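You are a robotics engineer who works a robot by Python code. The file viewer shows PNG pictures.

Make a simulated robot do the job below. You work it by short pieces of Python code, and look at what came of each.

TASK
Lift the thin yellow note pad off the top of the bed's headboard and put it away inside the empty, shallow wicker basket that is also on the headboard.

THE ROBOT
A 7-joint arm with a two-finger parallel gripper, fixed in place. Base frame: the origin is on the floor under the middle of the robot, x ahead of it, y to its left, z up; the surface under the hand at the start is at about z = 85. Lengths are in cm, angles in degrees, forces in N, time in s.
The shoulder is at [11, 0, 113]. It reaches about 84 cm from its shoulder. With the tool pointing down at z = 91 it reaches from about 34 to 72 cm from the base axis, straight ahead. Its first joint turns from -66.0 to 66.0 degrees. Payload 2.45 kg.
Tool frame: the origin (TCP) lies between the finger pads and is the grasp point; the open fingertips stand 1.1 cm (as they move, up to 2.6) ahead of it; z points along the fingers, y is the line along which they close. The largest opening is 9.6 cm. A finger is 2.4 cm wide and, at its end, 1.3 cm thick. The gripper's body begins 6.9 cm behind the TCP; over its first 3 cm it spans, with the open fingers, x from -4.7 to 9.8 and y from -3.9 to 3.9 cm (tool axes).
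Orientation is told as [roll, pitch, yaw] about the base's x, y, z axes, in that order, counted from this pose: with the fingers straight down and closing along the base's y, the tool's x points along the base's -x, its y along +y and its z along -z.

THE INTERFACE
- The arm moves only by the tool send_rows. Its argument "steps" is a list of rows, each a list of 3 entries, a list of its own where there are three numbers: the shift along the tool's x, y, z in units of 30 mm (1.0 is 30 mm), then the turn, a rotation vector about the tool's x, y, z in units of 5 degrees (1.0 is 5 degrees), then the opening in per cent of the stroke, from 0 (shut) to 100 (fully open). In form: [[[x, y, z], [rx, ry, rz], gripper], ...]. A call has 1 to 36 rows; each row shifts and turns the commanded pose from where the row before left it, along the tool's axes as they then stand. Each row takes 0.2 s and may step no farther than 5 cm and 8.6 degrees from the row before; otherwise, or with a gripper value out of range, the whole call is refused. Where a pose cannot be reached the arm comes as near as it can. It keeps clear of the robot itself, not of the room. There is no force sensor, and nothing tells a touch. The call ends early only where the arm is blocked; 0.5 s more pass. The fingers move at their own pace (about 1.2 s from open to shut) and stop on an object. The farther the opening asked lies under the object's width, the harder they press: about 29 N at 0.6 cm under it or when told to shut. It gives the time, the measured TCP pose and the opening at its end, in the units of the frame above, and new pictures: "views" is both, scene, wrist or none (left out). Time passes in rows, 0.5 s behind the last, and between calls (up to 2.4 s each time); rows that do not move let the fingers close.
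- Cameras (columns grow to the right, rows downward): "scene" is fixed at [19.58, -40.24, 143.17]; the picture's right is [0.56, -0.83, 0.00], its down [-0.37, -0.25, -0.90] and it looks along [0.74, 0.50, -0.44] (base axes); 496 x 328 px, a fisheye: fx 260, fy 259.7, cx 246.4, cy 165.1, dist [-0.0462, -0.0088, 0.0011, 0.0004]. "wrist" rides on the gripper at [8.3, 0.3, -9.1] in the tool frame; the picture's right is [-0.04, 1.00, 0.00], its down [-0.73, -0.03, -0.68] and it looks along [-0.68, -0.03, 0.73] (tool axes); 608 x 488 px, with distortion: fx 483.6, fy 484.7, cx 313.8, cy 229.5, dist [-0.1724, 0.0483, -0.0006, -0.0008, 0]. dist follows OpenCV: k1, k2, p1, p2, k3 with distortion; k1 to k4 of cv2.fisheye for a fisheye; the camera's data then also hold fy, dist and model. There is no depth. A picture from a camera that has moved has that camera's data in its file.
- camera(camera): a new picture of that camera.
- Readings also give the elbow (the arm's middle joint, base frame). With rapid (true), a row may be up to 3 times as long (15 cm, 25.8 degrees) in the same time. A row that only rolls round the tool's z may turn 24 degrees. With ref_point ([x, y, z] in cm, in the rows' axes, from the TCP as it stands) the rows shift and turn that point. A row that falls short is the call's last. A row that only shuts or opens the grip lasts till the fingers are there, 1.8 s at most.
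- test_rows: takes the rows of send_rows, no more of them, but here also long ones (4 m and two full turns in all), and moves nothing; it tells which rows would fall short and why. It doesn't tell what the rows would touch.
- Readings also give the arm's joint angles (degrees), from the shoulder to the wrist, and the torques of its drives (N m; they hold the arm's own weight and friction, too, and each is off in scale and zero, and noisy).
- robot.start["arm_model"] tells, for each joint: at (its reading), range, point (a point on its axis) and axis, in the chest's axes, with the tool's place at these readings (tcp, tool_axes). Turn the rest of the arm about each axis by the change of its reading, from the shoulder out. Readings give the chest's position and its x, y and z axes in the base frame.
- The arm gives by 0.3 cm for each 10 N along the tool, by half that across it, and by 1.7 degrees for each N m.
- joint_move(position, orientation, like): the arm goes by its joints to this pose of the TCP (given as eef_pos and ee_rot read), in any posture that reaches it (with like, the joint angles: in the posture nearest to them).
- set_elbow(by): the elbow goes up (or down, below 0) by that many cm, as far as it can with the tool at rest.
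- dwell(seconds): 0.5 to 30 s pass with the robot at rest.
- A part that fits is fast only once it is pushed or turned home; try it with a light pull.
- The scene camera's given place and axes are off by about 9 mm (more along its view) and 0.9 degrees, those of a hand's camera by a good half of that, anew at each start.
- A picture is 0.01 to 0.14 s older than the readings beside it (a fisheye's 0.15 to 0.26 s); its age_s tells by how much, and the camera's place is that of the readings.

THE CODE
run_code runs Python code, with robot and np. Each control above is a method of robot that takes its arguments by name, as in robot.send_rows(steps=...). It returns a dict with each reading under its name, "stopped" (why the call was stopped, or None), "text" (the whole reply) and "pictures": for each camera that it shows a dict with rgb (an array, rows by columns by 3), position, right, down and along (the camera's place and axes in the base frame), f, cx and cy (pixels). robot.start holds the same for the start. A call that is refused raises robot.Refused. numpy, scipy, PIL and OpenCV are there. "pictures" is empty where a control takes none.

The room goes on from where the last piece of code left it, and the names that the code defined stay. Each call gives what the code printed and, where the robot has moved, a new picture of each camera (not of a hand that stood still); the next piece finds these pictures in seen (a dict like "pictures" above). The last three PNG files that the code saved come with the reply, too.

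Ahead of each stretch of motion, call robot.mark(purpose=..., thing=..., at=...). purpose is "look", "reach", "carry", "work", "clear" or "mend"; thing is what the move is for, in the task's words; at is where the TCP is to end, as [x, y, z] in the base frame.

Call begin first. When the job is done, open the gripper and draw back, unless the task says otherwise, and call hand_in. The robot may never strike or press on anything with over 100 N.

Request:
begin()

```text
The code runs in /workdir/runs/start0.
t: 0.0
eef_pos: [45.18, -16.07, 119.95]
ee_rot: [0.0, -0.1, 0.0]
finger_gap: 9.6
joint angles: [25.4, 9.3, 0.0, 91.1, 0.0, 79.6, -25.4]
joint torques: [0.57, -8.83, -0.01, -5.58, -0.06, 0.0, 0.04]
elbow: [18.12, -3.28, 144.35]
chest position: [11.07, -0.0, 112.98]
chest axes: [[1.0, 0.0004, 0.0], [-0.0004, 1.0, 0.0], [0.0, 0.0, 1.0]]
at 0 s; pictures: scene, wrist
```

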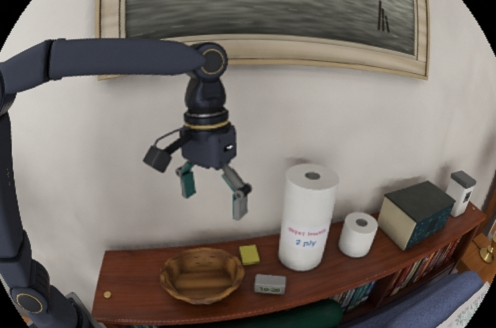

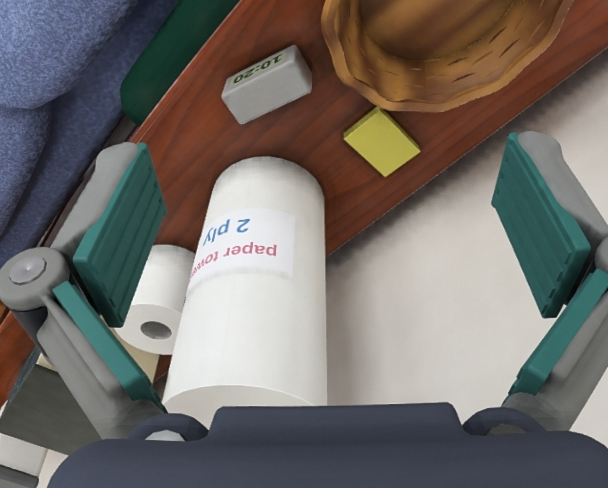

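```python
import numpy as np, cv2
from PIL import Image
s=robot.start
for k,v in s.items():
    if k!='pictures': print(k, v)
for k,p in s['pictures'].items():
    print(k,{a:(b if a!='rgb' else b.shape) for a,b in p.items()})
sc=s['pictures']['scene']['rgb']; wr=s['pictures']['wrist']['rgb']
Image.fromarray(sc[190:328,130:350]).resize((1320,828),Image.BICUBIC).save('a.png')
Image.fromarray(wr).resize((1216,976),Image.BICUBIC).save('b.png')
Image.fromarray(sc).resize((1488,984),Image.BICUBIC).save('c.png')
```

```text
stopped None
text t: 0.0
eef_pos: [45.18, -16.07, 119.95]
ee_rot: [0.0, -0.1, 0.0]
finger_gap: 9.6
joint angles: [25.4, 9.3, 0.0, 91.1, 0.0, 79.6, -25.4]
joint torques: [0.57, -8.83, -0.01, -5.58, -0.06, 0.0, 0.04]
elbow: [18.12, -3.28, 144.35]
chest position: [11.07, -0.0, 112.98]
chest axes: [[1.0, 0.0004, 0.0], [-0.0004, 1.0, 0.0], [0.0, 0.0, 1.0]]
t 0.0
eef_pos [45.18, -16.07, 119.95]
ee_rot [0.0, -0.1, 0.0]
finger_gap 9.6
joint angles [25.4, 9.3, 0.0, 91.1, 0.0, 79.6, -25.4]
joint torques [0.57, -8.83, -0.01, -5.58, -0.06, 0.0, 0.04]
elbow [18.12, -3.28, 144.35]
chest position [11.07, -0.0, 112.98]
chest axes [[1.0, 0.0004, 0.0], [-0.0004, 1.0, 0.0], [0.0, 0.0, 1.0]]
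arm_model {'at': [25.4, 9.32, 0.03, 91.11, -0.01, 79.57, -25.39], 'range': [[-64.0, 64.0], [-84.0, 118.0], [-147.0, 147.0], [2.0, 147.0], [-164.0, 164.0], [-115.0, 115.0], [-172.0, 172.0]], 'point': [[0.0, 0.0, -11.6], [0.0, 0.0, 0.0], [1.41, -0.67, 9.54], [7.19, -3.41, 31.36], [16.11, -7.64, 32.37], [34.09, -16.17, 28.71], [34.09, -16.17, 22.21]], 'axis': [[0.0, 0.0, -1.0], [0.429, 0.9033, 0.0], [0.1462, -0.0695, 0.9868], [0.4285, 0.9035, 0.0001], [0.8886, -0.4214, -0.181], [0.4285, 0.9035, -0.0001], [-0.0001, 0.0, -1.0]], 'slides': [False, False, False, False, False, False, False], 'tcp': [34.09, -16.17, 7.05], 'tool_axes': [[-1.0, -0.0004, 0.0001], [-0.0004, 1.0, 0.0], [-0.0001, 0.0, -1.0]]}
scene {'position': array([ 19.58, -40.24, 143.17]), 'right': array([ 0.5582, -0.8297,  0.    ]), 'down': array([-0.3684, -0.2478, -0.896 ]), 'along': array([ 0.7434,  0.5002, -0.444 ]), 'f': 260.0, 'cx': 246.4, 'cy': 165.1, 'fy': 259.7, 'dist': array([-0.0462, -0.0088,  0.0011,  0.0004]), 'model': 'fisheye', 'age_s': 0.209, 'rgb': (328, 496, 3)}
wrist {'position': array([ 36.92, -15.83, 129.19]), 'right': array([3.890e-02, 9.992e-01, 7.000e-04]), 'down': array([ 0.7345, -0.029 ,  0.678 ]), 'along': array([ 0.6775, -0.0259, -0.7351]), 'f': 483.6, 'cx': 313.8, 'cy': 229.5, 'fy': 484.7, 'dist': array([-0.1724,  0.0483, -0.0006, -0.0008,  0.    ]), 'model': 'radial', 'age_s': 0.114, 'rgb': (488, 608, 3)}
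at 0 s; pictures: a.png, b.png, c.png
```

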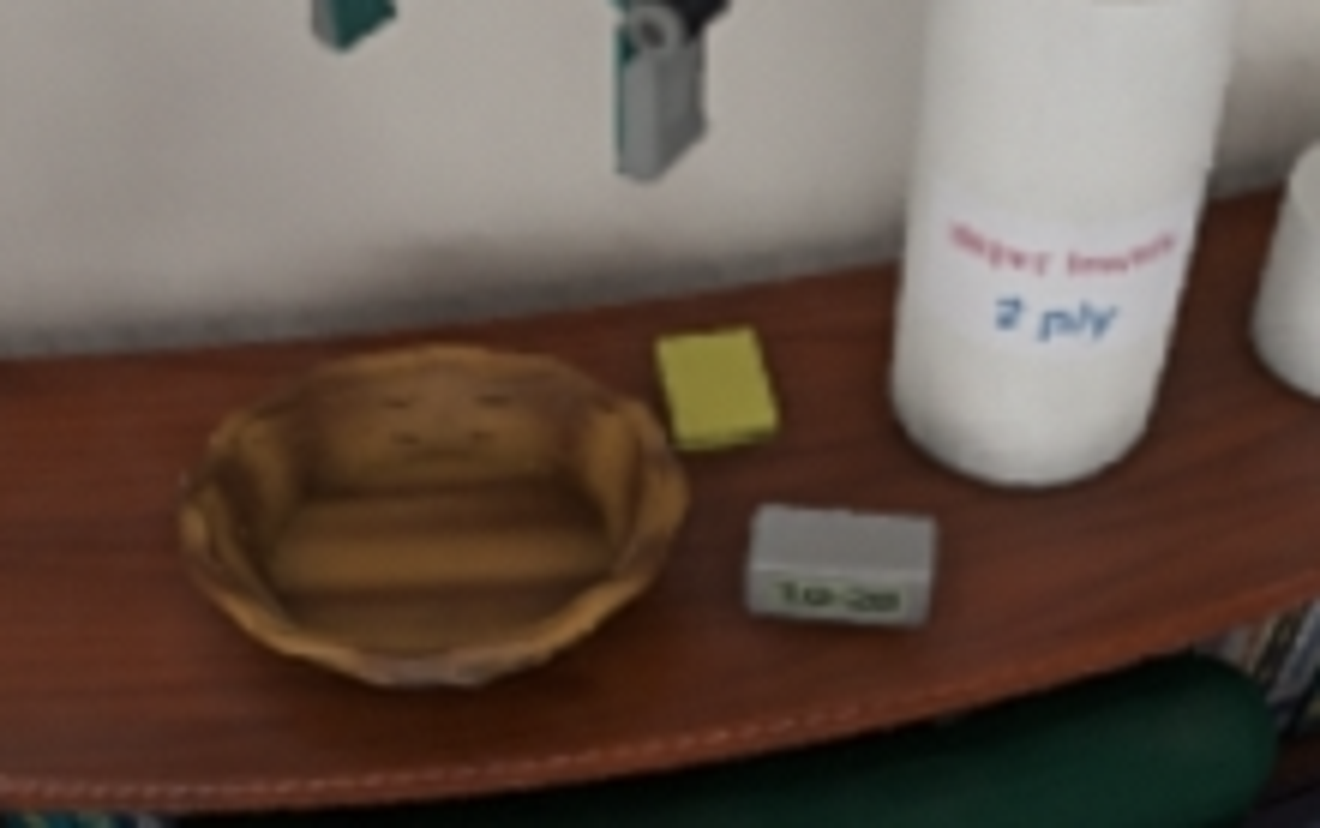

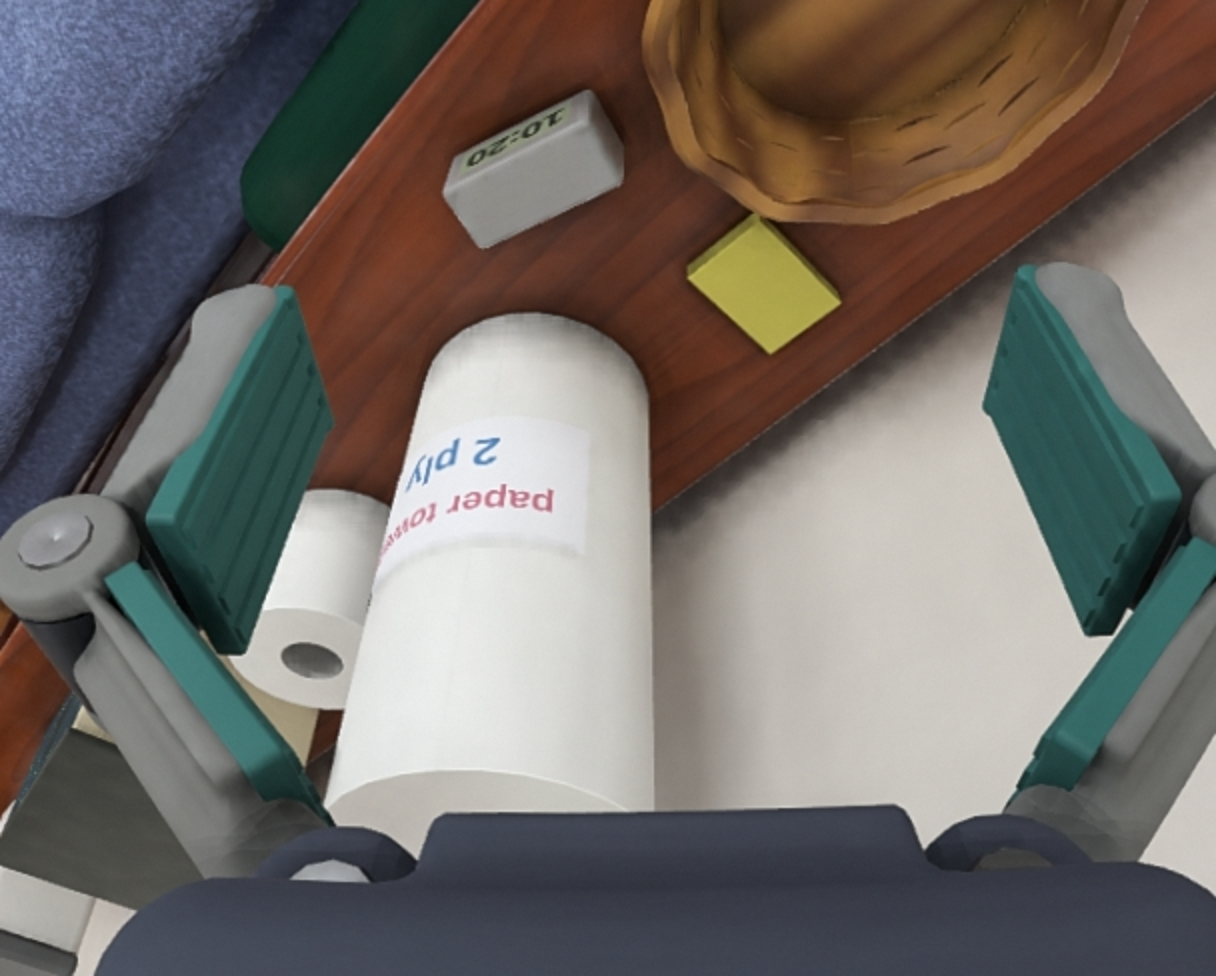

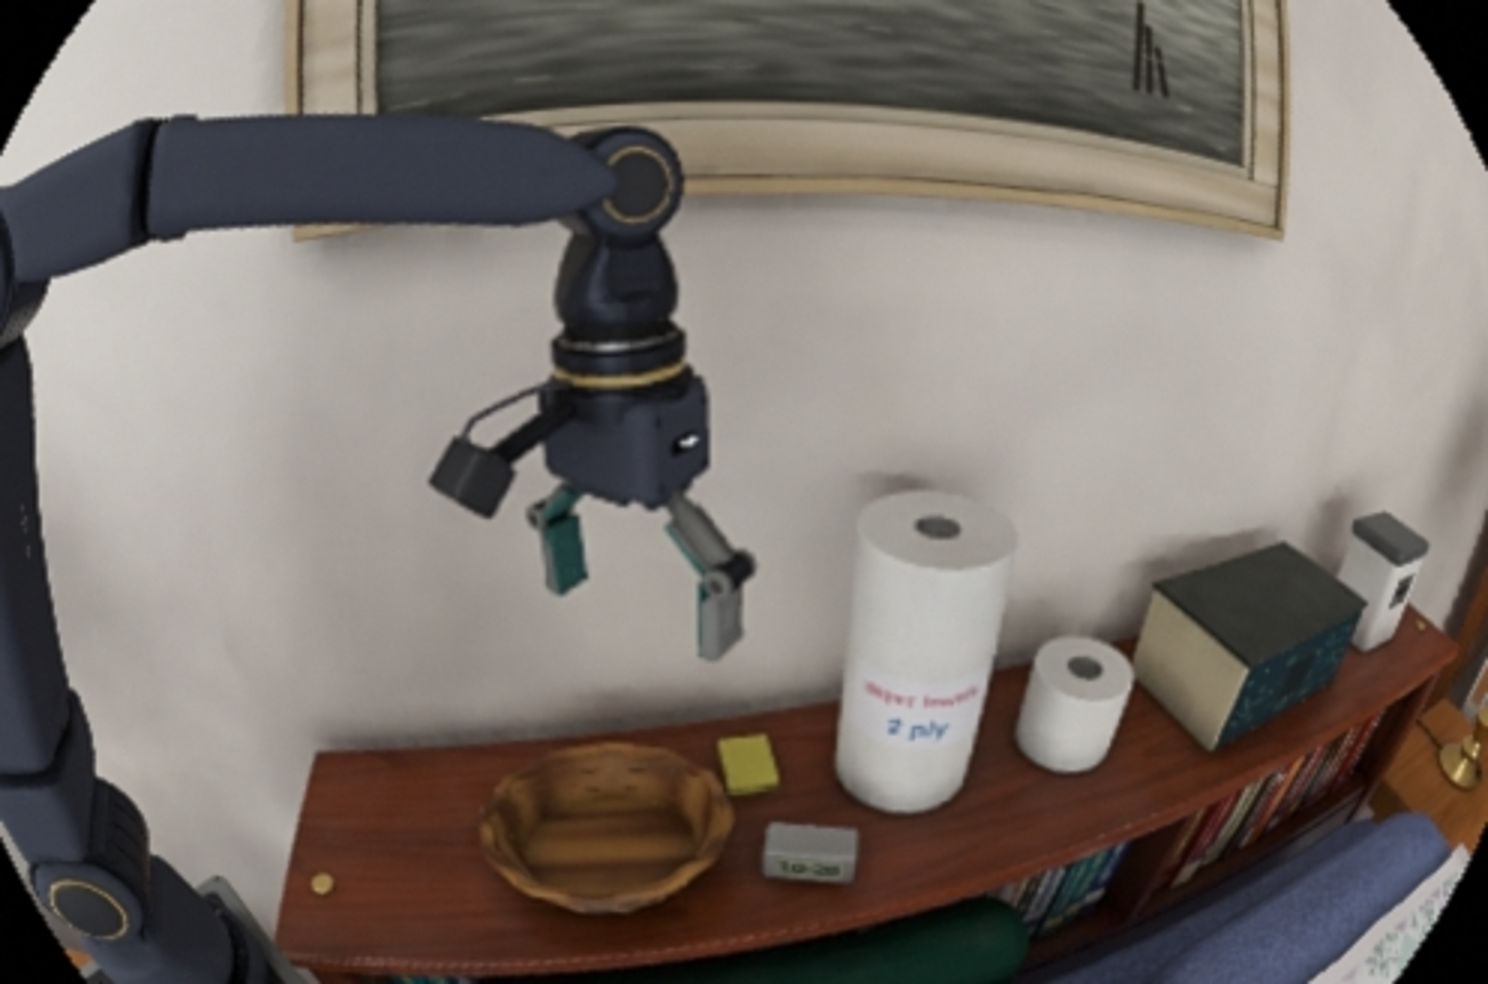

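```python
from scipy.spatial.transform import Rotation as Rot
def ray(p,u,v):
    K=np.array([[p['f'],0,p['cx']],[0,p['fy'],p['cy']],[0,0,1.]])
    pt=np.array([[[u,v]]],float)
    if p['model']=='fisheye': x,y=cv2.fisheye.undistortPoints(pt,K,np.array(p['dist'],float))[0,0]
    else: x,y=cv2.undistortPointsIter(pt,K,np.array(p['dist'],float),None,None,(3,100,1e-9))[0,0]
    d=x*p['right']+y*p['down']+p['along']
    return np.array(p['position'],float),d/np.linalg.norm(d)
def onz(p,u,v,z):
    o,d=ray(p,u,v); return o+d*(z-o[2])/d[2]
def tri(*obs):
    A=np.zeros((3,3));b=np.zeros(3);R=[]
    for p,u,v in obs:
        o,d=ray(p,u,v);M=np.eye(3)-np.outer(d,d);A+=M;b+=M@o;R.append((o,M))
    x=np.linalg.solve(A,b)
    return x,[round(float(np.linalg.norm(M@(x-o))),2) for o,M in R]
def proj(p,X):
    X=np.atleast_2d(X)-p['position']
    c=np.stack([X@p['right'],X@p['down'],X@p['along']],1)
    K=np.array([[p['f'],0,p['cx']],[0,p['fy'],p['cy']],[0,0,1.]])
    if p['model']=='fisheye': return cv2.fisheye.projectPoints(c[None],np.zeros(3),np.zeros(3),K,np.array(p['dist'],float))[0].reshape(-1,2)
    return cv2.projectPoints(c,np.zeros(3),np.zeros(3),K,np.array(p['dist'],float))[0].reshape(-1,2)
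S0=s['pictures']['scene'];W0=s['pictures']['wrist']
np.set_printoptions(precision=2,suppress=True)
a=lambda x,y:((x+.5)/6-.5+130,(y+.5)/6-.5+190)
b=lambda x,y:((x+.5)/2-.5,(y+.5)/2-.5)
pairs={'pad BL':((657,338),(842,299)),'pad BR':((752,328),(771,353)),'pad FR':((778,422),(688,276)),'pad FL':((676,437),(760,219)),
'clock BL':((763,507),(622,180)),'clock BR':((936,517),(483,247)),'clock FR':((930,574),(444,188)),'clock FL':((750,563),(586,120))}
for k,(p1,p2) in pairs.items():
    print(k,tri((S0,*a(*p1)),(W0,*b(*p2))), onz(W0,*b(*p2),86),onz(S0,*a(*p1),86))
print('toilet hole',tri((S0,1085/3-.3,667/3-.3),(W0,*b(311,660))))
for uv in [(660,508),(900,335),(1214,98),(480,0),(280,250)]:
    print('edge W',onz(W0,*b(*uv),85))
for uv in [(318,752),(600,735),(835,703),(1410,608),(277,950),(600,968),(1000,890),(1458,652)]:
    print('edge S',onz(S0,uv[0]/3-.3,uv[1]/3-.3,85))
Image.fromarray(wr[80:200,320:450]).resize((1040,960),Image.BICUBIC).save('a.png')
```

```text
pad BL (array([66.06, -5.71, 86.24]), [0.58, 0.58]) [65.57 -5.5  86.  ] [66.95 -5.62 86.  ]
pad BR (array([69.8 , -9.21, 85.84]), [0.55, 0.55]) [69.03 -9.12 86.  ] [70.35 -9.3  86.  ]
pad FR (array([ 64.66, -13.92,  85.85]), [0.6, 0.6]) [ 63.9  -13.73  86.  ] [ 65.26 -14.06  86.  ]
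pad FL (array([ 61.32, -10.25,  85.73]), [0.47, 0.47]) [ 60.68 -10.12  86.  ] [ 61.65 -10.48  86.  ]
clock BL (array([ 57.98, -17.14,  88.02]), [0.64, 0.64]) [ 58.32 -16.93  86.  ] [ 60.11 -16.44  86.  ]
clock BR (array([ 61.35, -24.09,  88.04]), [0.73, 0.73]) [ 61.73 -24.17  86.  ] [ 63.8  -23.63  86.  ]
clock FR (array([ 57.95, -25.49,  88.4 ]), [0.79, 0.79]) [ 58.32 -25.66  86.  ] [ 60.58 -25.03  86.  ]
clock FL (array([ 54.71, -18.58,  88.4 ]), [0.57, 0.57]) [ 55.17 -18.47  86.  ] [ 56.89 -17.79  86.  ]
toilet hole (array([ 86.18, -37.74,  94.68]), [0.81, 0.81])
edge W [ 82.02 -15.48  85.  ]
edge W [68.73 -1.68 85.  ]
edge W [54.55 12.56 85.  ]
edge W [ 49.63 -22.89  85.  ]
edge W [ 61.83 -35.27  85.  ]
edge S [37.09 28.45 85.  ]
edge S [60.81  5.57 85.  ]
edge S [ 79.66 -12.6   85.  ]
edge S [145.63 -95.82  85.  ]
edge S [18.22  8.62 85.  ]
edge S [ 38.7  -13.62  85.  ]
edge S [ 63.93 -38.48  85.  ]
edge S [ 135.04 -105.63   85.  ]
at 0 s; pictures: a.png
```

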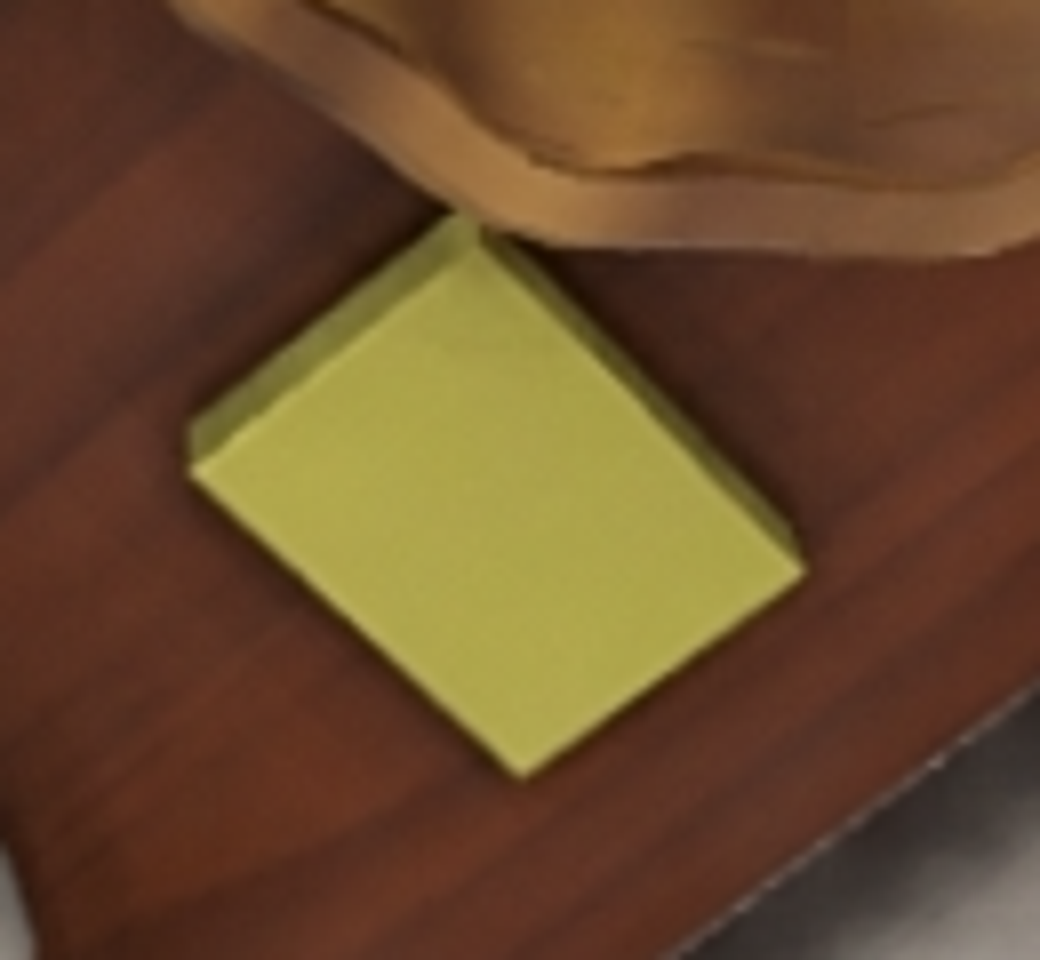

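```python
def fitc(P):
    P=np.array(P)[:,:2];A=np.c_[2*P,np.ones(len(P))];x=np.linalg.lstsq(A,(P**2).sum(1),rcond=None)[0]
    r=np.sqrt(x[2]+x[0]**2+x[1]**2);return x[:2],round(r,2),round(float(np.std(np.linalg.norm(P-x[:2],axis=1))),2)
rimS=[(183,505),(213,430),(290,385),(370,350),(455,343),(560,362),(650,407),(688,490),(655,570),(550,655),(460,685),(370,680),(260,645),(195,570)]
rimW=[(648,10),(643,50),(660,120),(690,168),(770,217),(870,223),(980,188),(1085,103),(1140,15)]
for z in (88,89,90,91,92,93):
    print(z,fitc([onz(S0,*a(*p),z) for p in rimS]),fitc([onz(W0,*b(*p),z) for p in rimW]))
# paper towel
topS=[(858,525),(880,500),(930,491),(985,503),(1016,540),(995,562),(950,569),(890,558)]
topW=[(328,807),(370,782),(450,770),(540,778),(620,805)]
for z in (108,110,112,113,114,116):
    print(z,fitc([onz(S0,p[0]/3-.3,p[1]/3-.3,z) for p in topS]),fitc([onz(W0,*b(*p),z) for p in topW]))
print('base',fitc([onz(S0,*a(*p),85) for p in [(893,390),(915,440),(970,477),(1030,487),(1100,470),(1147,425)]]),fitc([onz(W0,*b(*p),85) for p in [(428,370),(460,330),(520,313),(590,326),(640,365),(650,400)]]))
def ortho(p,z,x0=30,x1=95,y0=-40,y1=25,k=14):
    xs=np.arange(x1,x0,-1/k);ys=np.arange(y1,y0,-1/k)
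    Y,X=np.meshgrid(ys,xs)
    P=np.stack([X.ravel(),Y.ravel(),np.full(X.size,z)],1)
    uv=proj(p,P).reshape(X.shape+(2,)).astype(np.float32)
    im=cv2.remap(p['rgb'],uv[...,0],uv[...,1],cv2.INTER_CUBIC)
    for x in range(x0,x1,5):
        r=int((x1-x)*k);cv2.line(im,(0,r),(im.shape[1],r),(0,255,255),1);cv2.putText(im,str(x),(2,r-2),0,.5,(0,255,255),1)
    for y in range(y0,y1,5):
        c=int((y1-y)*k);cv2.line(im,(c,0),(c,im.shape[0]),(0,255,255),1);cv2.putText(im,str(y),(c+2,14),0,.5,(0,255,255),1)
    return im
Image.fromarray(ortho(S0,85)).save('a.png');Image.fromarray(ortho(W0,85)).save('b.png')
Image.fromarray(sc[30:230,130:280]).resize((900,1200),Image.BICUBIC).save('c.png')
```

```text
88 (array([50.33, -4.68]), np.float64(11.06), 0.48) (array([49.48, -5.3 ]), np.float64(10.69), 0.39)
89 (array([49.77, -5.33]), np.float64(10.86), 0.47) (array([49.18, -5.56]), np.float64(10.43), 0.38)
90 (array([49.22, -5.97]), np.float64(10.66), 0.46) (array([48.87, -5.82]), np.float64(10.17), 0.37)
91 (array([48.66, -6.62]), np.float64(10.46), 0.45) (array([48.57, -6.07]), np.float64(9.91), 0.36)
92 (array([48.1 , -7.26]), np.float64(10.26), 0.44) (array([48.26, -6.33]), np.float64(9.65), 0.35)
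93 (array([47.55, -7.91]), np.float64(10.06), 0.43) (array([47.96, -6.58]), np.float64(9.4), 0.34)
108 (array([ 83.61, -20.18]), np.float64(7.86), 0.18) (array([ 83.15, -24.64]), np.float64(8.58), 0.02)
110 (array([ 79.97, -21.32]), np.float64(7.41), 0.17) (array([ 78.79, -23.81]), np.float64(7.77), 0.02)
112 (array([ 76.32, -22.46]), np.float64(6.97), 0.16) (array([ 74.43, -22.98]), np.float64(6.96), 0.02)
113 (array([ 74.5 , -23.03]), np.float64(6.74), 0.15) (array([ 72.24, -22.56]), np.float64(6.56), 0.02)
114 (array([ 72.68, -23.6 ]), np.float64(6.52), 0.15) (array([ 70.06, -22.15]), np.float64(6.15), 0.02)
116 (array([ 69.04, -24.74]), np.float64(6.07), 0.14) (array([ 65.7 , -21.31]), np.float64(5.34), 0.01)
base (array([ 74.54, -23.21]), np.float64(6.77), 0.05) (array([ 73.25, -22.65]), np.float64(6.78), 0.06)
at 0 s; pictures: a.png, b.png, c.png
```

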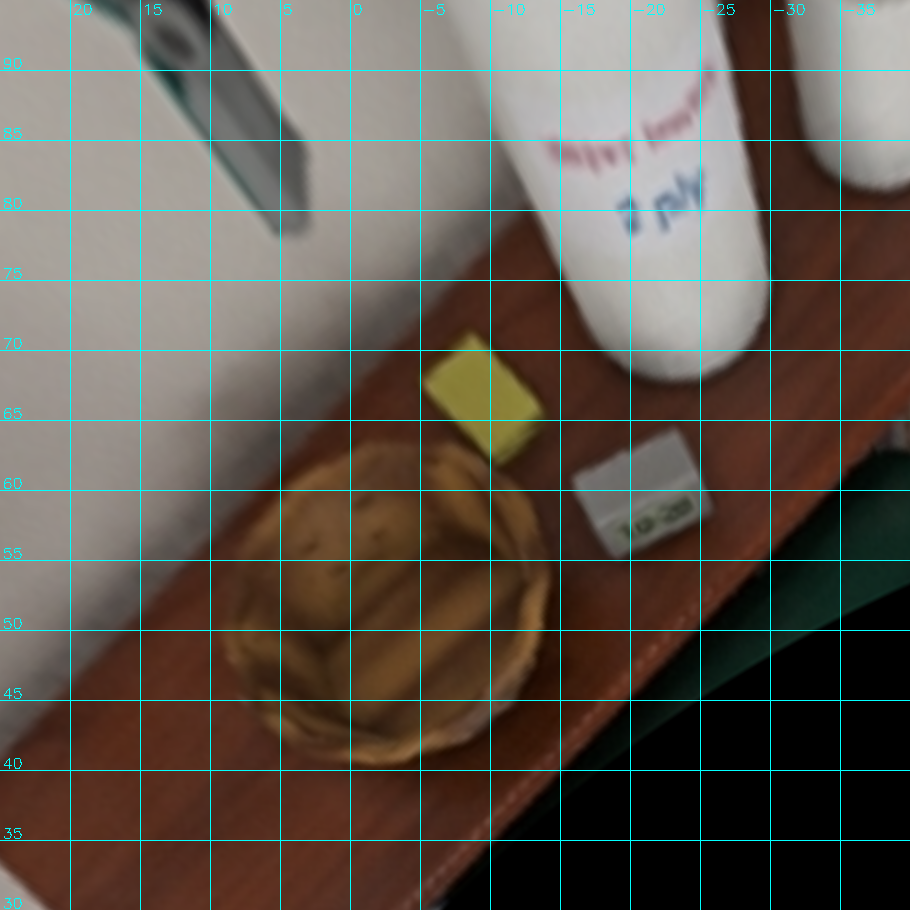

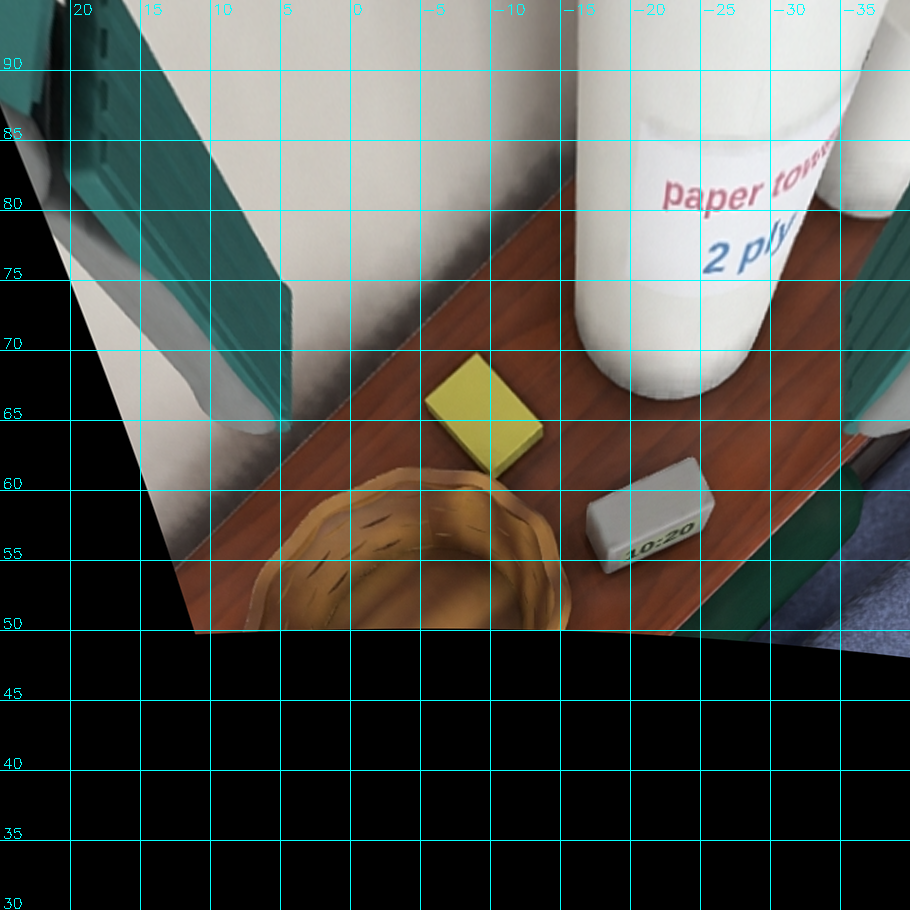

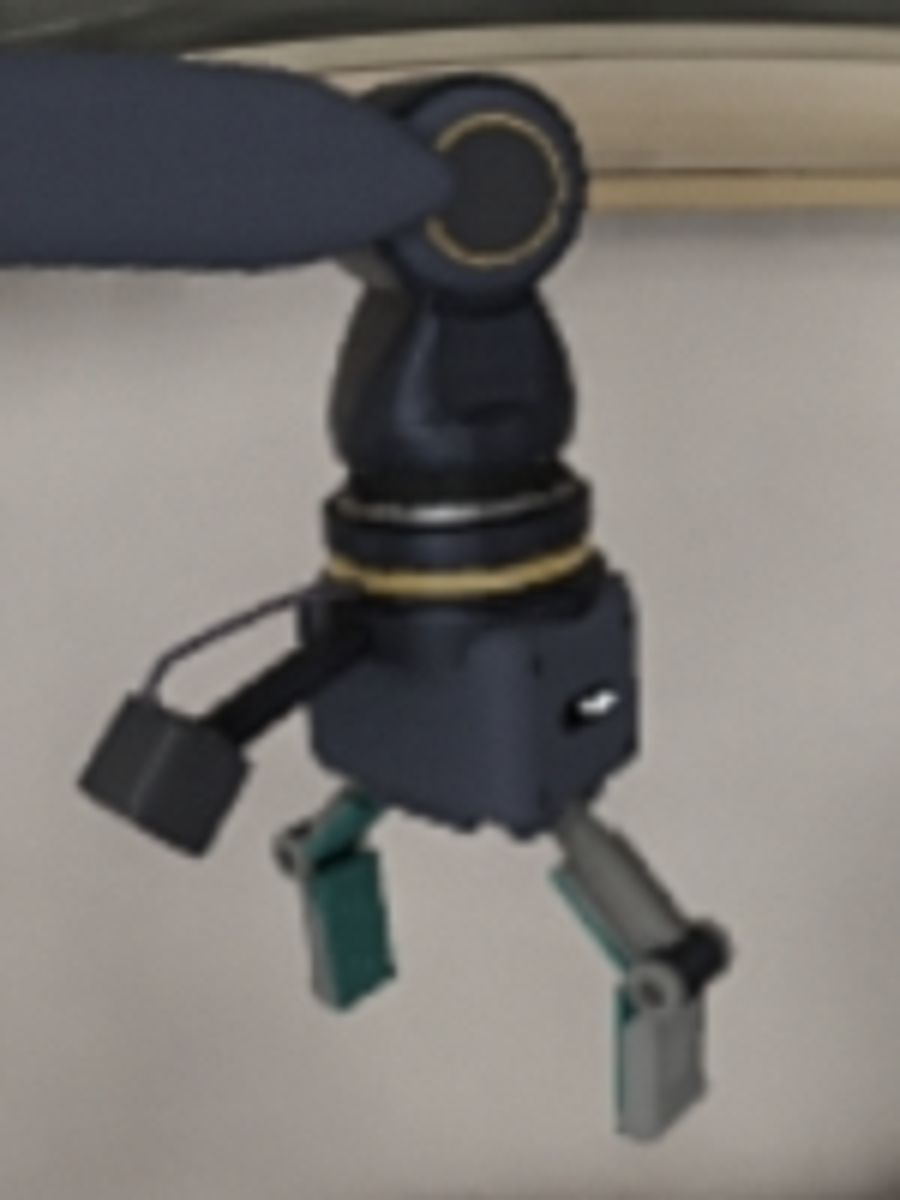

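```python
from scipy.spatial.transform import Slerp
from scipy.interpolate import CubicSpline
R0=np.diag([-1.,1,-1])
def Rof(rpy): return Rot.from_euler('xyz',rpy,degrees=True).as_matrix()@R0
cmd={'p':np.array(s['eef_pos'],float),'R':Rof(s['ee_rot'])}
def rows_for(ps,Rs,gs):
    p,R=cmd['p'].copy(),cmd['R'].copy();rows=[]
    for q,Q,g in zip(ps,Rs,gs):
        d=R.T@(q-p)/3.0; r=Rot.from_matrix(R.T@Q).as_rotvec(degrees=True)/5.0
        rows.append([[float(x) for x in d],[float(x) for x in r],float(g)]);p,R=q,Q
    return rows
def bez(ctrl,t):
    c=[np.array(x,float) for x in ctrl]
    while len(c)>1: c=[(1-t)*x+t*y for x,y in zip(c[:-1],c[1:])]
    return c[0]
def plan(ctrl,rpy,g,n):
    t=np.arange(1,n+1)/n; u=t*t*(3-2*t)
    ps=[bez([cmd['p']]+list(ctrl),x) for x in u]
    Rs=Slerp([0,1],Rot.from_matrix([cmd['R'],Rof(rpy)]))(u).as_matrix()
    return ps,Rs,[g]*n
def go(pl,views='both'):
    rows=rows_for(*pl)
    r=robot.send_rows(steps=rows,views=views)
    cmd['p'],cmd['R']=pl[0][-1].copy(),pl[1][-1].copy()
    print(r['text']);return r
pl=plan([(58,-13,111),(62.9,-11.7,97)],(0,0,42.7),70,13)
t=robot.test_rows(steps=rows_for(*pl));print(t['text'])
```

```text
every row is in reach
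at 0 s; pictures: scene, wrist
```

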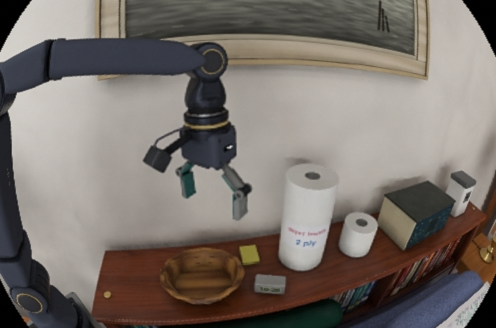

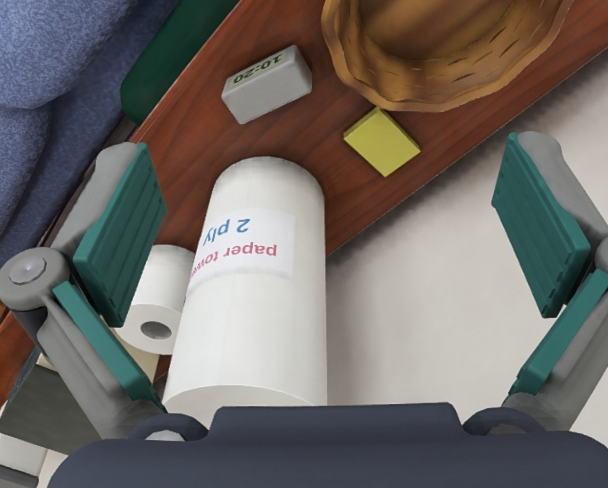

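```python
robot.mark(purpose="reach",thing="thin yellow note pad",at=[62.9,-11.7,97])
r1=go(pl)
```

```text
t: 3.0
eef_pos: [62.77, -11.79, 97.02]
ee_rot: [0.3, 0.1, 42.8]
finger_gap: 6.68
joint angles: [18.0, 49.8, 9.1, 71.8, -8.0, 59.2, -50.8]
joint torques: [0.85, -15.19, 0.58, -4.96, -0.05, -0.08, 0.09]
elbow: [36.14, -7.83, 131.67]
joints allow a turn about the tool's z of: [260.0, -140.0]
chest position: [11.07, -0.0, 112.98]
chest axes: [[1.0, 0.0, 0.0], [0.0, 1.0, 0.0], [0.0, 0.0, 1.0]]
at 3 s; pictures: scene, wrist
```

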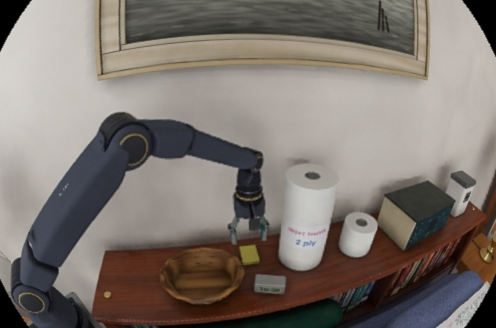

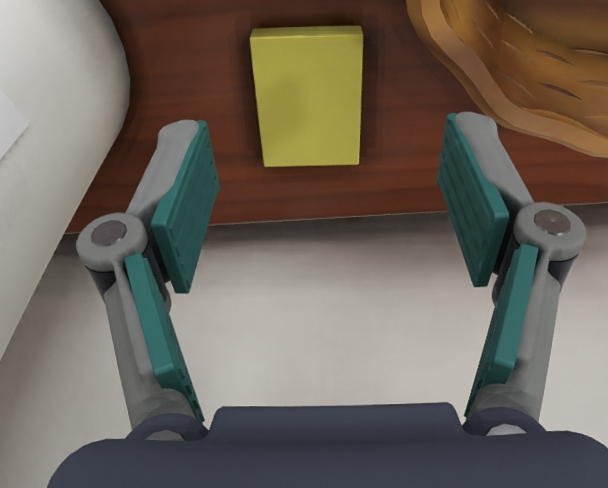

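```python
W1=seen['wrist'];S1=seen['scene']
print({a_:b_ for a_,b_ in W1.items() if a_!='rgb'})
Image.fromarray(W1['rgb'][10:180,230:390]).resize((960,1020),Image.BICUBIC).save('a.png')
Image.fromarray(W1['rgb']).resize((1520,1220),Image.BICUBIC).save('b.png')
Image.fromarray(S1['rgb'][190:300,200:310]).resize((1100,1100),Image.BICUBIC).save('c.png')
```

```text
{'position': array([ 56.56, -17.21, 106.24]), 'right': array([-0.65,  0.76,  0.  ]), 'down': array([0.56, 0.47, 0.68]), 'along': array([ 0.51,  0.44, -0.73]), 'f': 483.6, 'cx': 313.8, 'cy': 229.5, 'fy': 484.7, 'dist': array([-0.17,  0.05, -0.  , -0.  ,  0.  ]), 'model': 'radial', 'age_s': 0.101}
at 3 s; pictures: a.png, b.png, c.png
```

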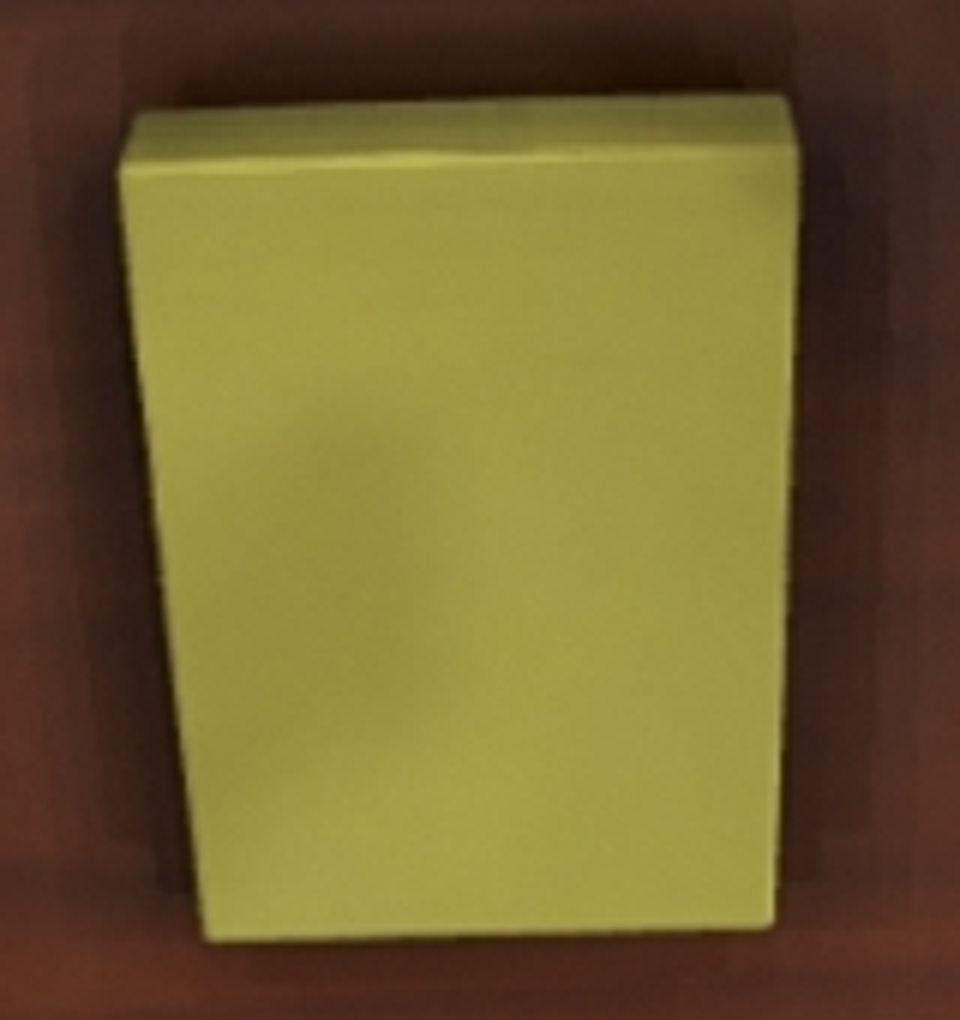

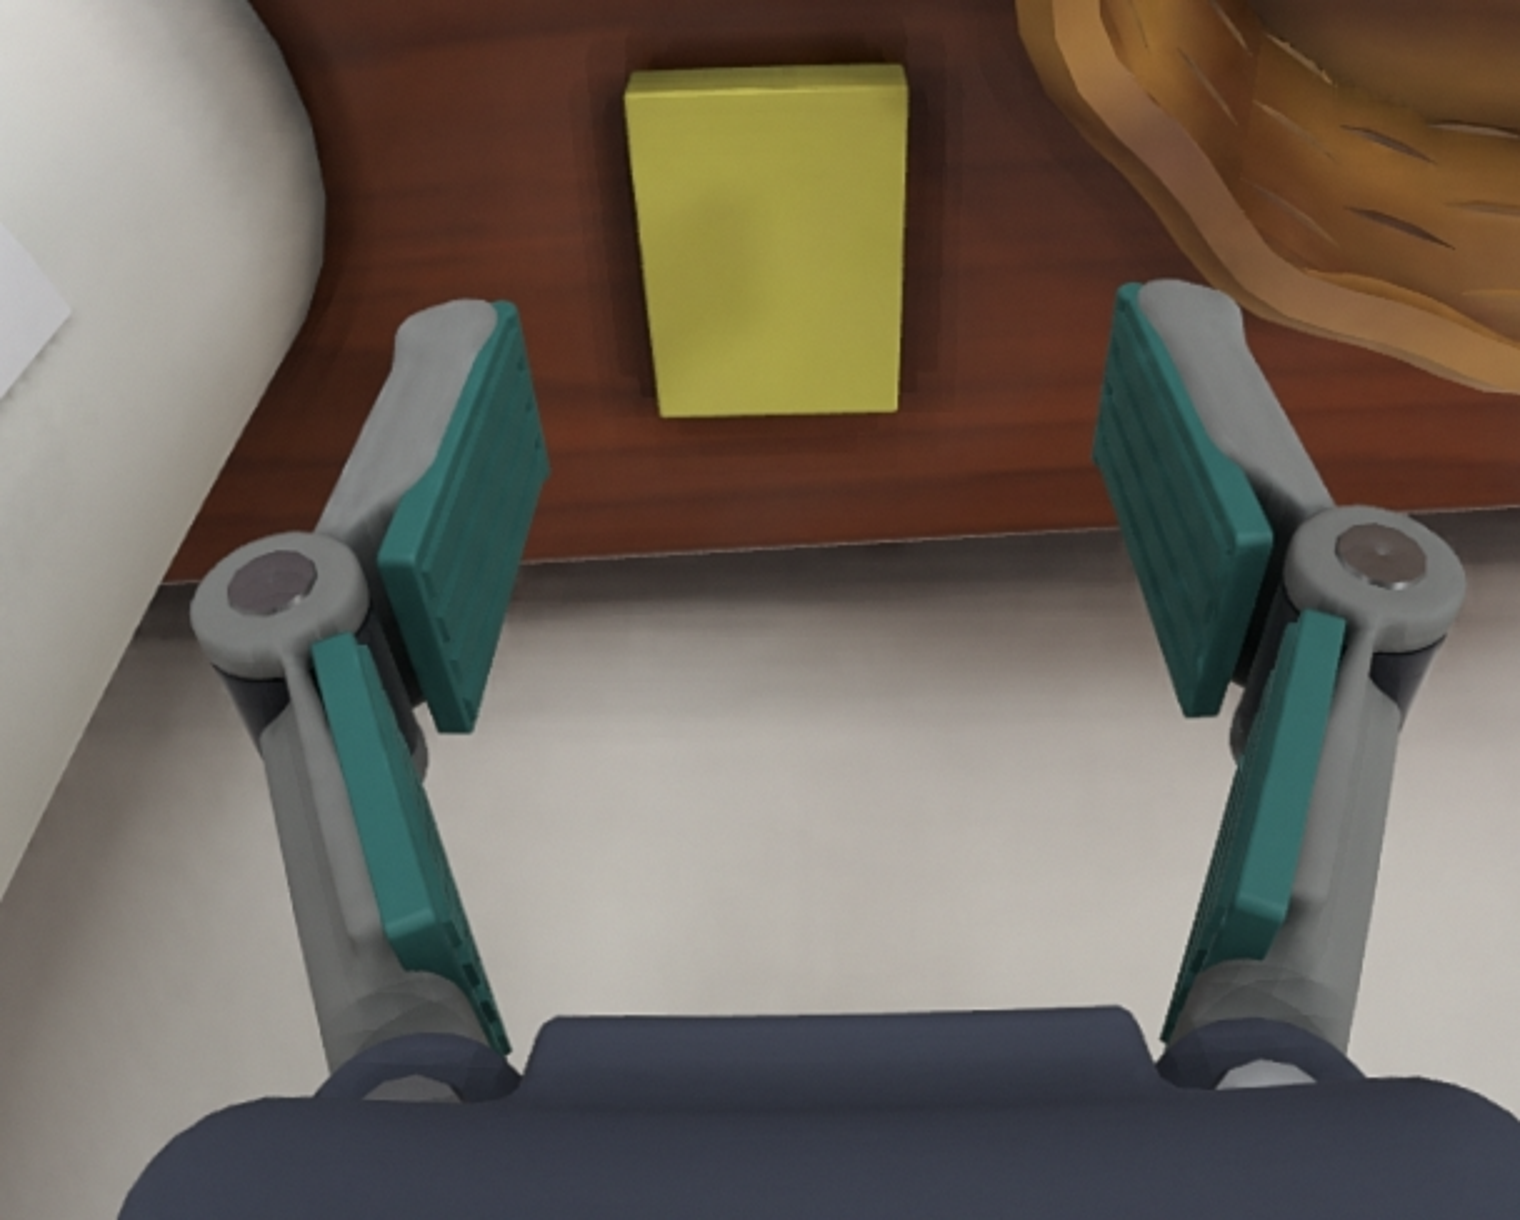

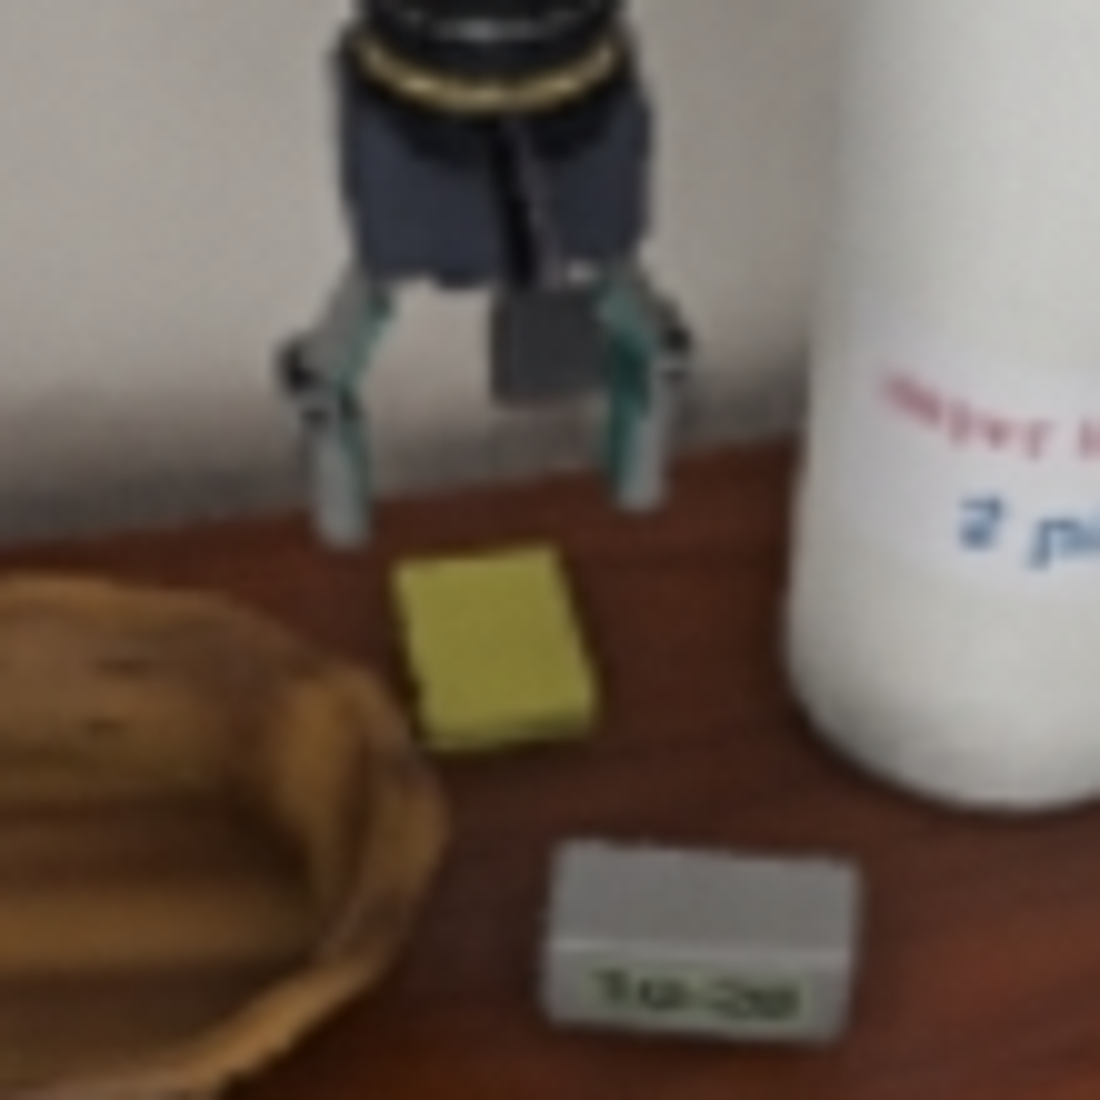

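```python
from scipy.optimize import least_squares
cr=lambda x0,y0,k:(lambda x,y:((x+.5)/k-.5+x0,(y+.5)/k-.5+y0))
c0=cr(320,80,8);c1=cr(230,10,6);d1=cr(0,0,2.5);e1=cr(200,190,10);e0=cr(130,30,6)
T0=(np.array(s['eef_pos']),Rof(s['ee_rot']));T1=(np.array(r1['eef_pos']),Rof(r1['ee_rot']))
def adj(p,dp,dr):
    q=dict(p);M=np.stack([p['right'],p['down'],p['along']],1)
    q['position']=p['position']+M@dp;M2=M@Rot.from_rotvec(dr,degrees=True).as_matrix()
    q['right'],q['down'],q['along']=M2.T;return q
sg={'FR':(-1,-1),'FL':(-1,1),'BL':(1,1),'BR':(1,-1)}
def corner(x,k,bot=0):
    cx,cy,zt,yaw,L,Wd,h=x[:7];c,sn=np.cos(np.radians(yaw)),np.sin(np.radians(yaw));i,j=sg[k]
    return np.array([cx+c*i*L/2-sn*j*Wd/2,cy+sn*i*L/2+c*j*Wd/2,zt-bot*h])
cams={'W0':W0,'W1':W1,'S':S0}
obs=[('W0','FR',0,c0(188,470),.4),('W0','BR',0,c0(523,781),.4),('W0','BL',0,c0(807,572),.4),('W0','FL',0,c0(478,243),.7),('W0','FR',1,c0(190,425),.7),
('W1','FR',0,c1(120,168),.5),('W1','FL',0,c1(799,150),.5),('W1','BL',0,c1(774,927),.4),('W1','BR',0,c1(206,941),.4),('W1','FR',1,c1(137,112),.5),('W1','FL',1,c1(785,93),.5),
('S','BL',0,e1(392,565),.6),('S','BR',0,e1(553,547),.6),('S','FR',1,e1(597,730),.8),('S','FL',1,e1(425,753),.8)]
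# finger pad tip corners: cam, pose, x sign, y, tip index, uv
fo=[('W0',T0,1,-4.8,0,b(293,286),2),('W0',T0,-1,-4.8,0,b(334,427),2),('W0',T0,1,4.8,0,b(1019,264),2),('W0',T0,-1,4.8,0,b(983,408),2),
('W1',T1,1,-3.34,1,d1(515,301),2),('W1',T1,-1,-3.34,1,d1(551,472),2),('W1',T1,1,3.34,1,d1(1118,283),2),('W1',T1,-1,3.34,1,d1(1092,458),2),
('S',T1,1,3.34+.65,1,e1(343,548),.8),('S',T1,1,-3.34-.65,1,e1(641,511),.8),
('S',T0,1,4.8+.65,0,e0(340,1008),.8),('S',T0,1,-4.8-.65,0,e0(637,1140),.8)]
def camsof(x): return {k:adj(p,x[7:10],x[10:13]) if k[0]=='W' else adj(p,x[13:16],x[16:19]) for k,p in cams.items()}
def res(x,usef=True):
    C=camsof(x);r=[]
    for c,k,bot,uv,sd in obs: r+=list((proj(C[c],corner(x,k,bot))[0]-uv)/sd)
    if usef:
      for c,T,sx,y,ti,uv,sd in fo:
        r+=list((proj(C[c],T[0]+T[1]@np.array([sx*x[21],y,x[19+ti]]))[0]-uv)/sd)
    r+=list(x[7:10]/.3)+list(x[10:13]/.35)+list(x[13:16]/.6)+list(x[16:19]/.6)+[(x[19]-1.1)/.08,(x[20]-2)/.3,(x[21]-1.12)/.1]
    return np.array(r)
x0=np.r_[65,-9.7,86,42.7,6.7,5,1,np.zeros(12),1.1,2,1.1]
for uf in (False,True):
    o=least_squares(res,x0,args=(uf,));sd=np.sqrt(np.diag(np.linalg.inv(o.jac.T@o.jac)))
    print(o.x,'\n',sd,'\n',o.fun)
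X=o.x
for k in sg:
    print(k,tri(*[(cams[c],*uv) for c,kk,bot,uv,_ in obs if kk==k and bot==0 and c[0]=='W']))
```

```text
[ 65.68 -10.03  85.17  42.09   7.03   5.03   1.22  -0.19   0.22   0.12
   0.01  -0.32  -0.14  -0.03   0.29  -0.05  -0.4    0.07   0.15   1.1
   2.     1.12] 
 [0.18 0.18 0.38 0.35 0.08 0.05 0.06 0.22 0.25 0.26 0.22 0.24 0.31 0.49
 0.51 0.57 0.37 0.38 0.55 0.08 0.3  0.1 ] 
 [ 0.28  0.59 -0.29 -0.59  0.09  0.44  0.39 -0.73 -0.87 -0.2  -0.06  0.27
 -0.14 -0.33 -0.2   0.18  0.28 -0.11 -0.11  0.06  0.28  0.03  0.44 -0.18
  0.06  0.15 -0.61  0.4  -0.03 -0.15 -0.63  0.72  0.4   0.04 -0.9  -0.4
 -0.05  0.49 -0.09 -0.67  0.11  0.24  0.    0.    0.  ]
[65.8  -9.96 85.59 42.21  7.    5.01  1.21 -0.3   0.57  0.01  0.02 -0.1
 -0.15 -0.57 -0.46 -0.67 -0.44  0.41 -0.01  1.13  2.15  1.21] 
 [0.07 0.07 0.23 0.23 0.06 0.05 0.06 0.03 0.06 0.08 0.11 0.09 0.2  0.24
 0.22 0.44 0.22 0.27 0.42 0.07 0.1  0.02] 
 [ 0.6   0.69 -0.29 -0.78 -0.13  0.31  0.47 -0.61 -0.74 -0.11 -0.01  0.23
  0.01 -0.45 -0.27  0.19  0.15  0.15 -0.21  0.06  0.28 -0.04  0.6   0.23
 -0.11  0.56 -0.65  0.45  0.22 -0.11  0.17  0.2   0.4  -0.38  0.13  0.4
  0.19 -0.04 -0.27 -0.06 -0.38  0.13 -0.16 -0.1  -0.25 -0.08  0.87 -0.7
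  0.14  0.04 -1.07 -0.68  0.04  0.17 -1.    1.91  0.04  0.05 -0.27 -0.42
 -0.96 -0.77 -1.11 -0.74  0.68 -0.01  0.36  0.5   0.92]
FR (array([ 64.49, -13.95,  85.  ]), [0.21, 0.21])
FL (array([ 61.11, -10.23,  85.11]), [0.21, 0.21])
BL (array([66.62, -5.25, 84.52]), [0.16, 0.16])
BR (array([70.43, -8.93, 84.03]), [0.18, 0.18])
at 3 s; pictures: none, as the robot has not moved
```

```python
C=camsof(X)
rimW1=[(1055,20),(1080,95),(1150,170),(1215,265),(1270,318),(1400,352),(1500,390)]
outW1=[(1017,20),(1050,100),(1130,190),(1200,280)]
for z in (88,89,89.5,90,90.5,91,92):
    print(z,fitc([onz(C['S'],*a(*p),z) for p in rimS]),fitc([onz(C['W0'],*b(*p),z) for p in rimW]))
ctr=np.array([X[0],X[1],0]);yw=np.radians(X[3]);n_=np.array([np.cos(yw),np.sin(yw),0]);l_=np.array([-np.sin(yw),np.cos(yw),0])
loc=lambda P:np.array([(P-ctr)@n_,(P-ctr)@l_])
for z in (89,90,91):
    print(z,'W1',[loc(onz(C['W1'],*d1(*p),z)).round(1).tolist() for p in rimW1])
    print(z,'W0',[loc(onz(C['W0'],*b(*p),z)).round(1).tolist() for p in rimW[2:7]])
print('back edge',[loc(onz(C['W1'],*d1(*p),84.4)).round(1).tolist() for p in [(170,583),(800,545),(1500,507)]])
# knuckle outer
Tp,TR=T1
for uv in [(1465,580),(192,612)]:
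    o_,d_=ray(C['W1'],*d1(*uv));o_=TR.T@(o_-Tp);d_=TR.T@d_
    print('knuckle',o_+d_*(1.2-o_[0])/d_[0])
```

```text
88 (array([49.82, -4.82]), np.float64(11.09), 0.5) (array([49.99, -5.66]), np.float64(10.77), 0.4)
89 (array([49.27, -5.45]), np.float64(10.89), 0.5) (array([49.69, -5.91]), np.float64(10.51), 0.39)
89.5 (array([49.  , -5.77]), np.float64(10.79), 0.49) (array([49.53, -6.04]), np.float64(10.38), 0.38)
90 (array([48.72, -6.08]), np.float64(10.69), 0.49) (array([49.38, -6.16]), np.float64(10.25), 0.38)
90.5 (array([48.44, -6.39]), np.float64(10.6), 0.48) (array([49.23, -6.29]), np.float64(10.12), 0.37)
91 (array([48.17, -6.71]), np.float64(10.5), 0.48) (array([49.08, -6.42]), np.float64(9.99), 0.37)
92 (array([47.61, -7.34]), np.float64(10.3), 0.47) (array([48.77, -6.67]), np.float64(9.74), 0.36)
89 W1 [[-5.8, 4.3], [-4.6, 4.8], [-3.4, 6.0], [-1.8, 7.4], [-0.7, 8.6], [-0.1, 11.2], [0.7, 13.4]]
89 W0 [[-12.0, 3.4], [-9.4, 2.8], [-5.0, 3.9], [-1.4, 7.1], [0.6, 12.1]]
90 W1 [[-6.1, 4.1], [-5.0, 4.5], [-3.9, 5.7], [-2.3, 7.0], [-1.3, 8.1], [-0.7, 10.6], [0.1, 12.7]]
90 W0 [[-12.4, 3.7], [-9.8, 3.1], [-5.5, 4.1], [-2.0, 7.3], [-0.0, 12.2]]
91 W1 [[-6.4, 3.9], [-5.4, 4.3], [-4.3, 5.4], [-2.8, 6.6], [-1.9, 7.7], [-1.3, 10.0], [-0.6, 12.0]]
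91 W0 [[-12.7, 4.0], [-10.2, 3.4], [-6.0, 4.4], [-2.6, 7.5], [-0.7, 12.2]]
back edge [[9.0, -16.2], [8.2, 0.4], [7.4, 18.2]]
knuckle [ 1.2  5.3 -2.7]
knuckle [ 1.2  -5.28 -2.69]
at 3 s; pictures: none, as the robot has not moved
```

```python
cmd['p']=(cmd['p']+np.array(r1['eef_pos']))/2
robot.mark(purpose="reach",thing="thin yellow note pad",at=[65.8,-9.96,89.2])
r2=go(plan([(65.8,-9.96,95),(65.8,-9.96,89.2)],(0,0,42.2),70,7))
W2=r2['pictures']['wrist'];S2=r2['pictures']['scene']
Image.fromarray(W2['rgb'][60:330,190:470]).resize((1120,1080),Image.BICUBIC).save('a.png')
Image.fromarray(S2['rgb'][190:300,200:310]).resize((1100,1100),Image.BICUBIC).save('c.png')
```

```text
t: 4.8
eef_pos: [65.7, -9.95, 89.37]
ee_rot: [-0.1, 0.3, 42.3]
finger_gap: 6.68
joint angles: [14.2, 62.0, 8.0, 63.4, -8.9, 55.2, -47.6]
joint torques: [0.45, -15.89, 0.58, -4.65, -0.07, -0.08, 0.08]
elbow: [40.26, -7.01, 125.74]
joints allow a turn about the tool's z of: [250.0, -140.0]
chest position: [11.07, -0.0, 112.98]
chest axes: [[1.0, 0.0, 0.0], [0.0, 1.0, 0.0], [0.0, 0.0, 1.0]]
at 5 s; pictures: scene, wrist, a.png, c.png
```

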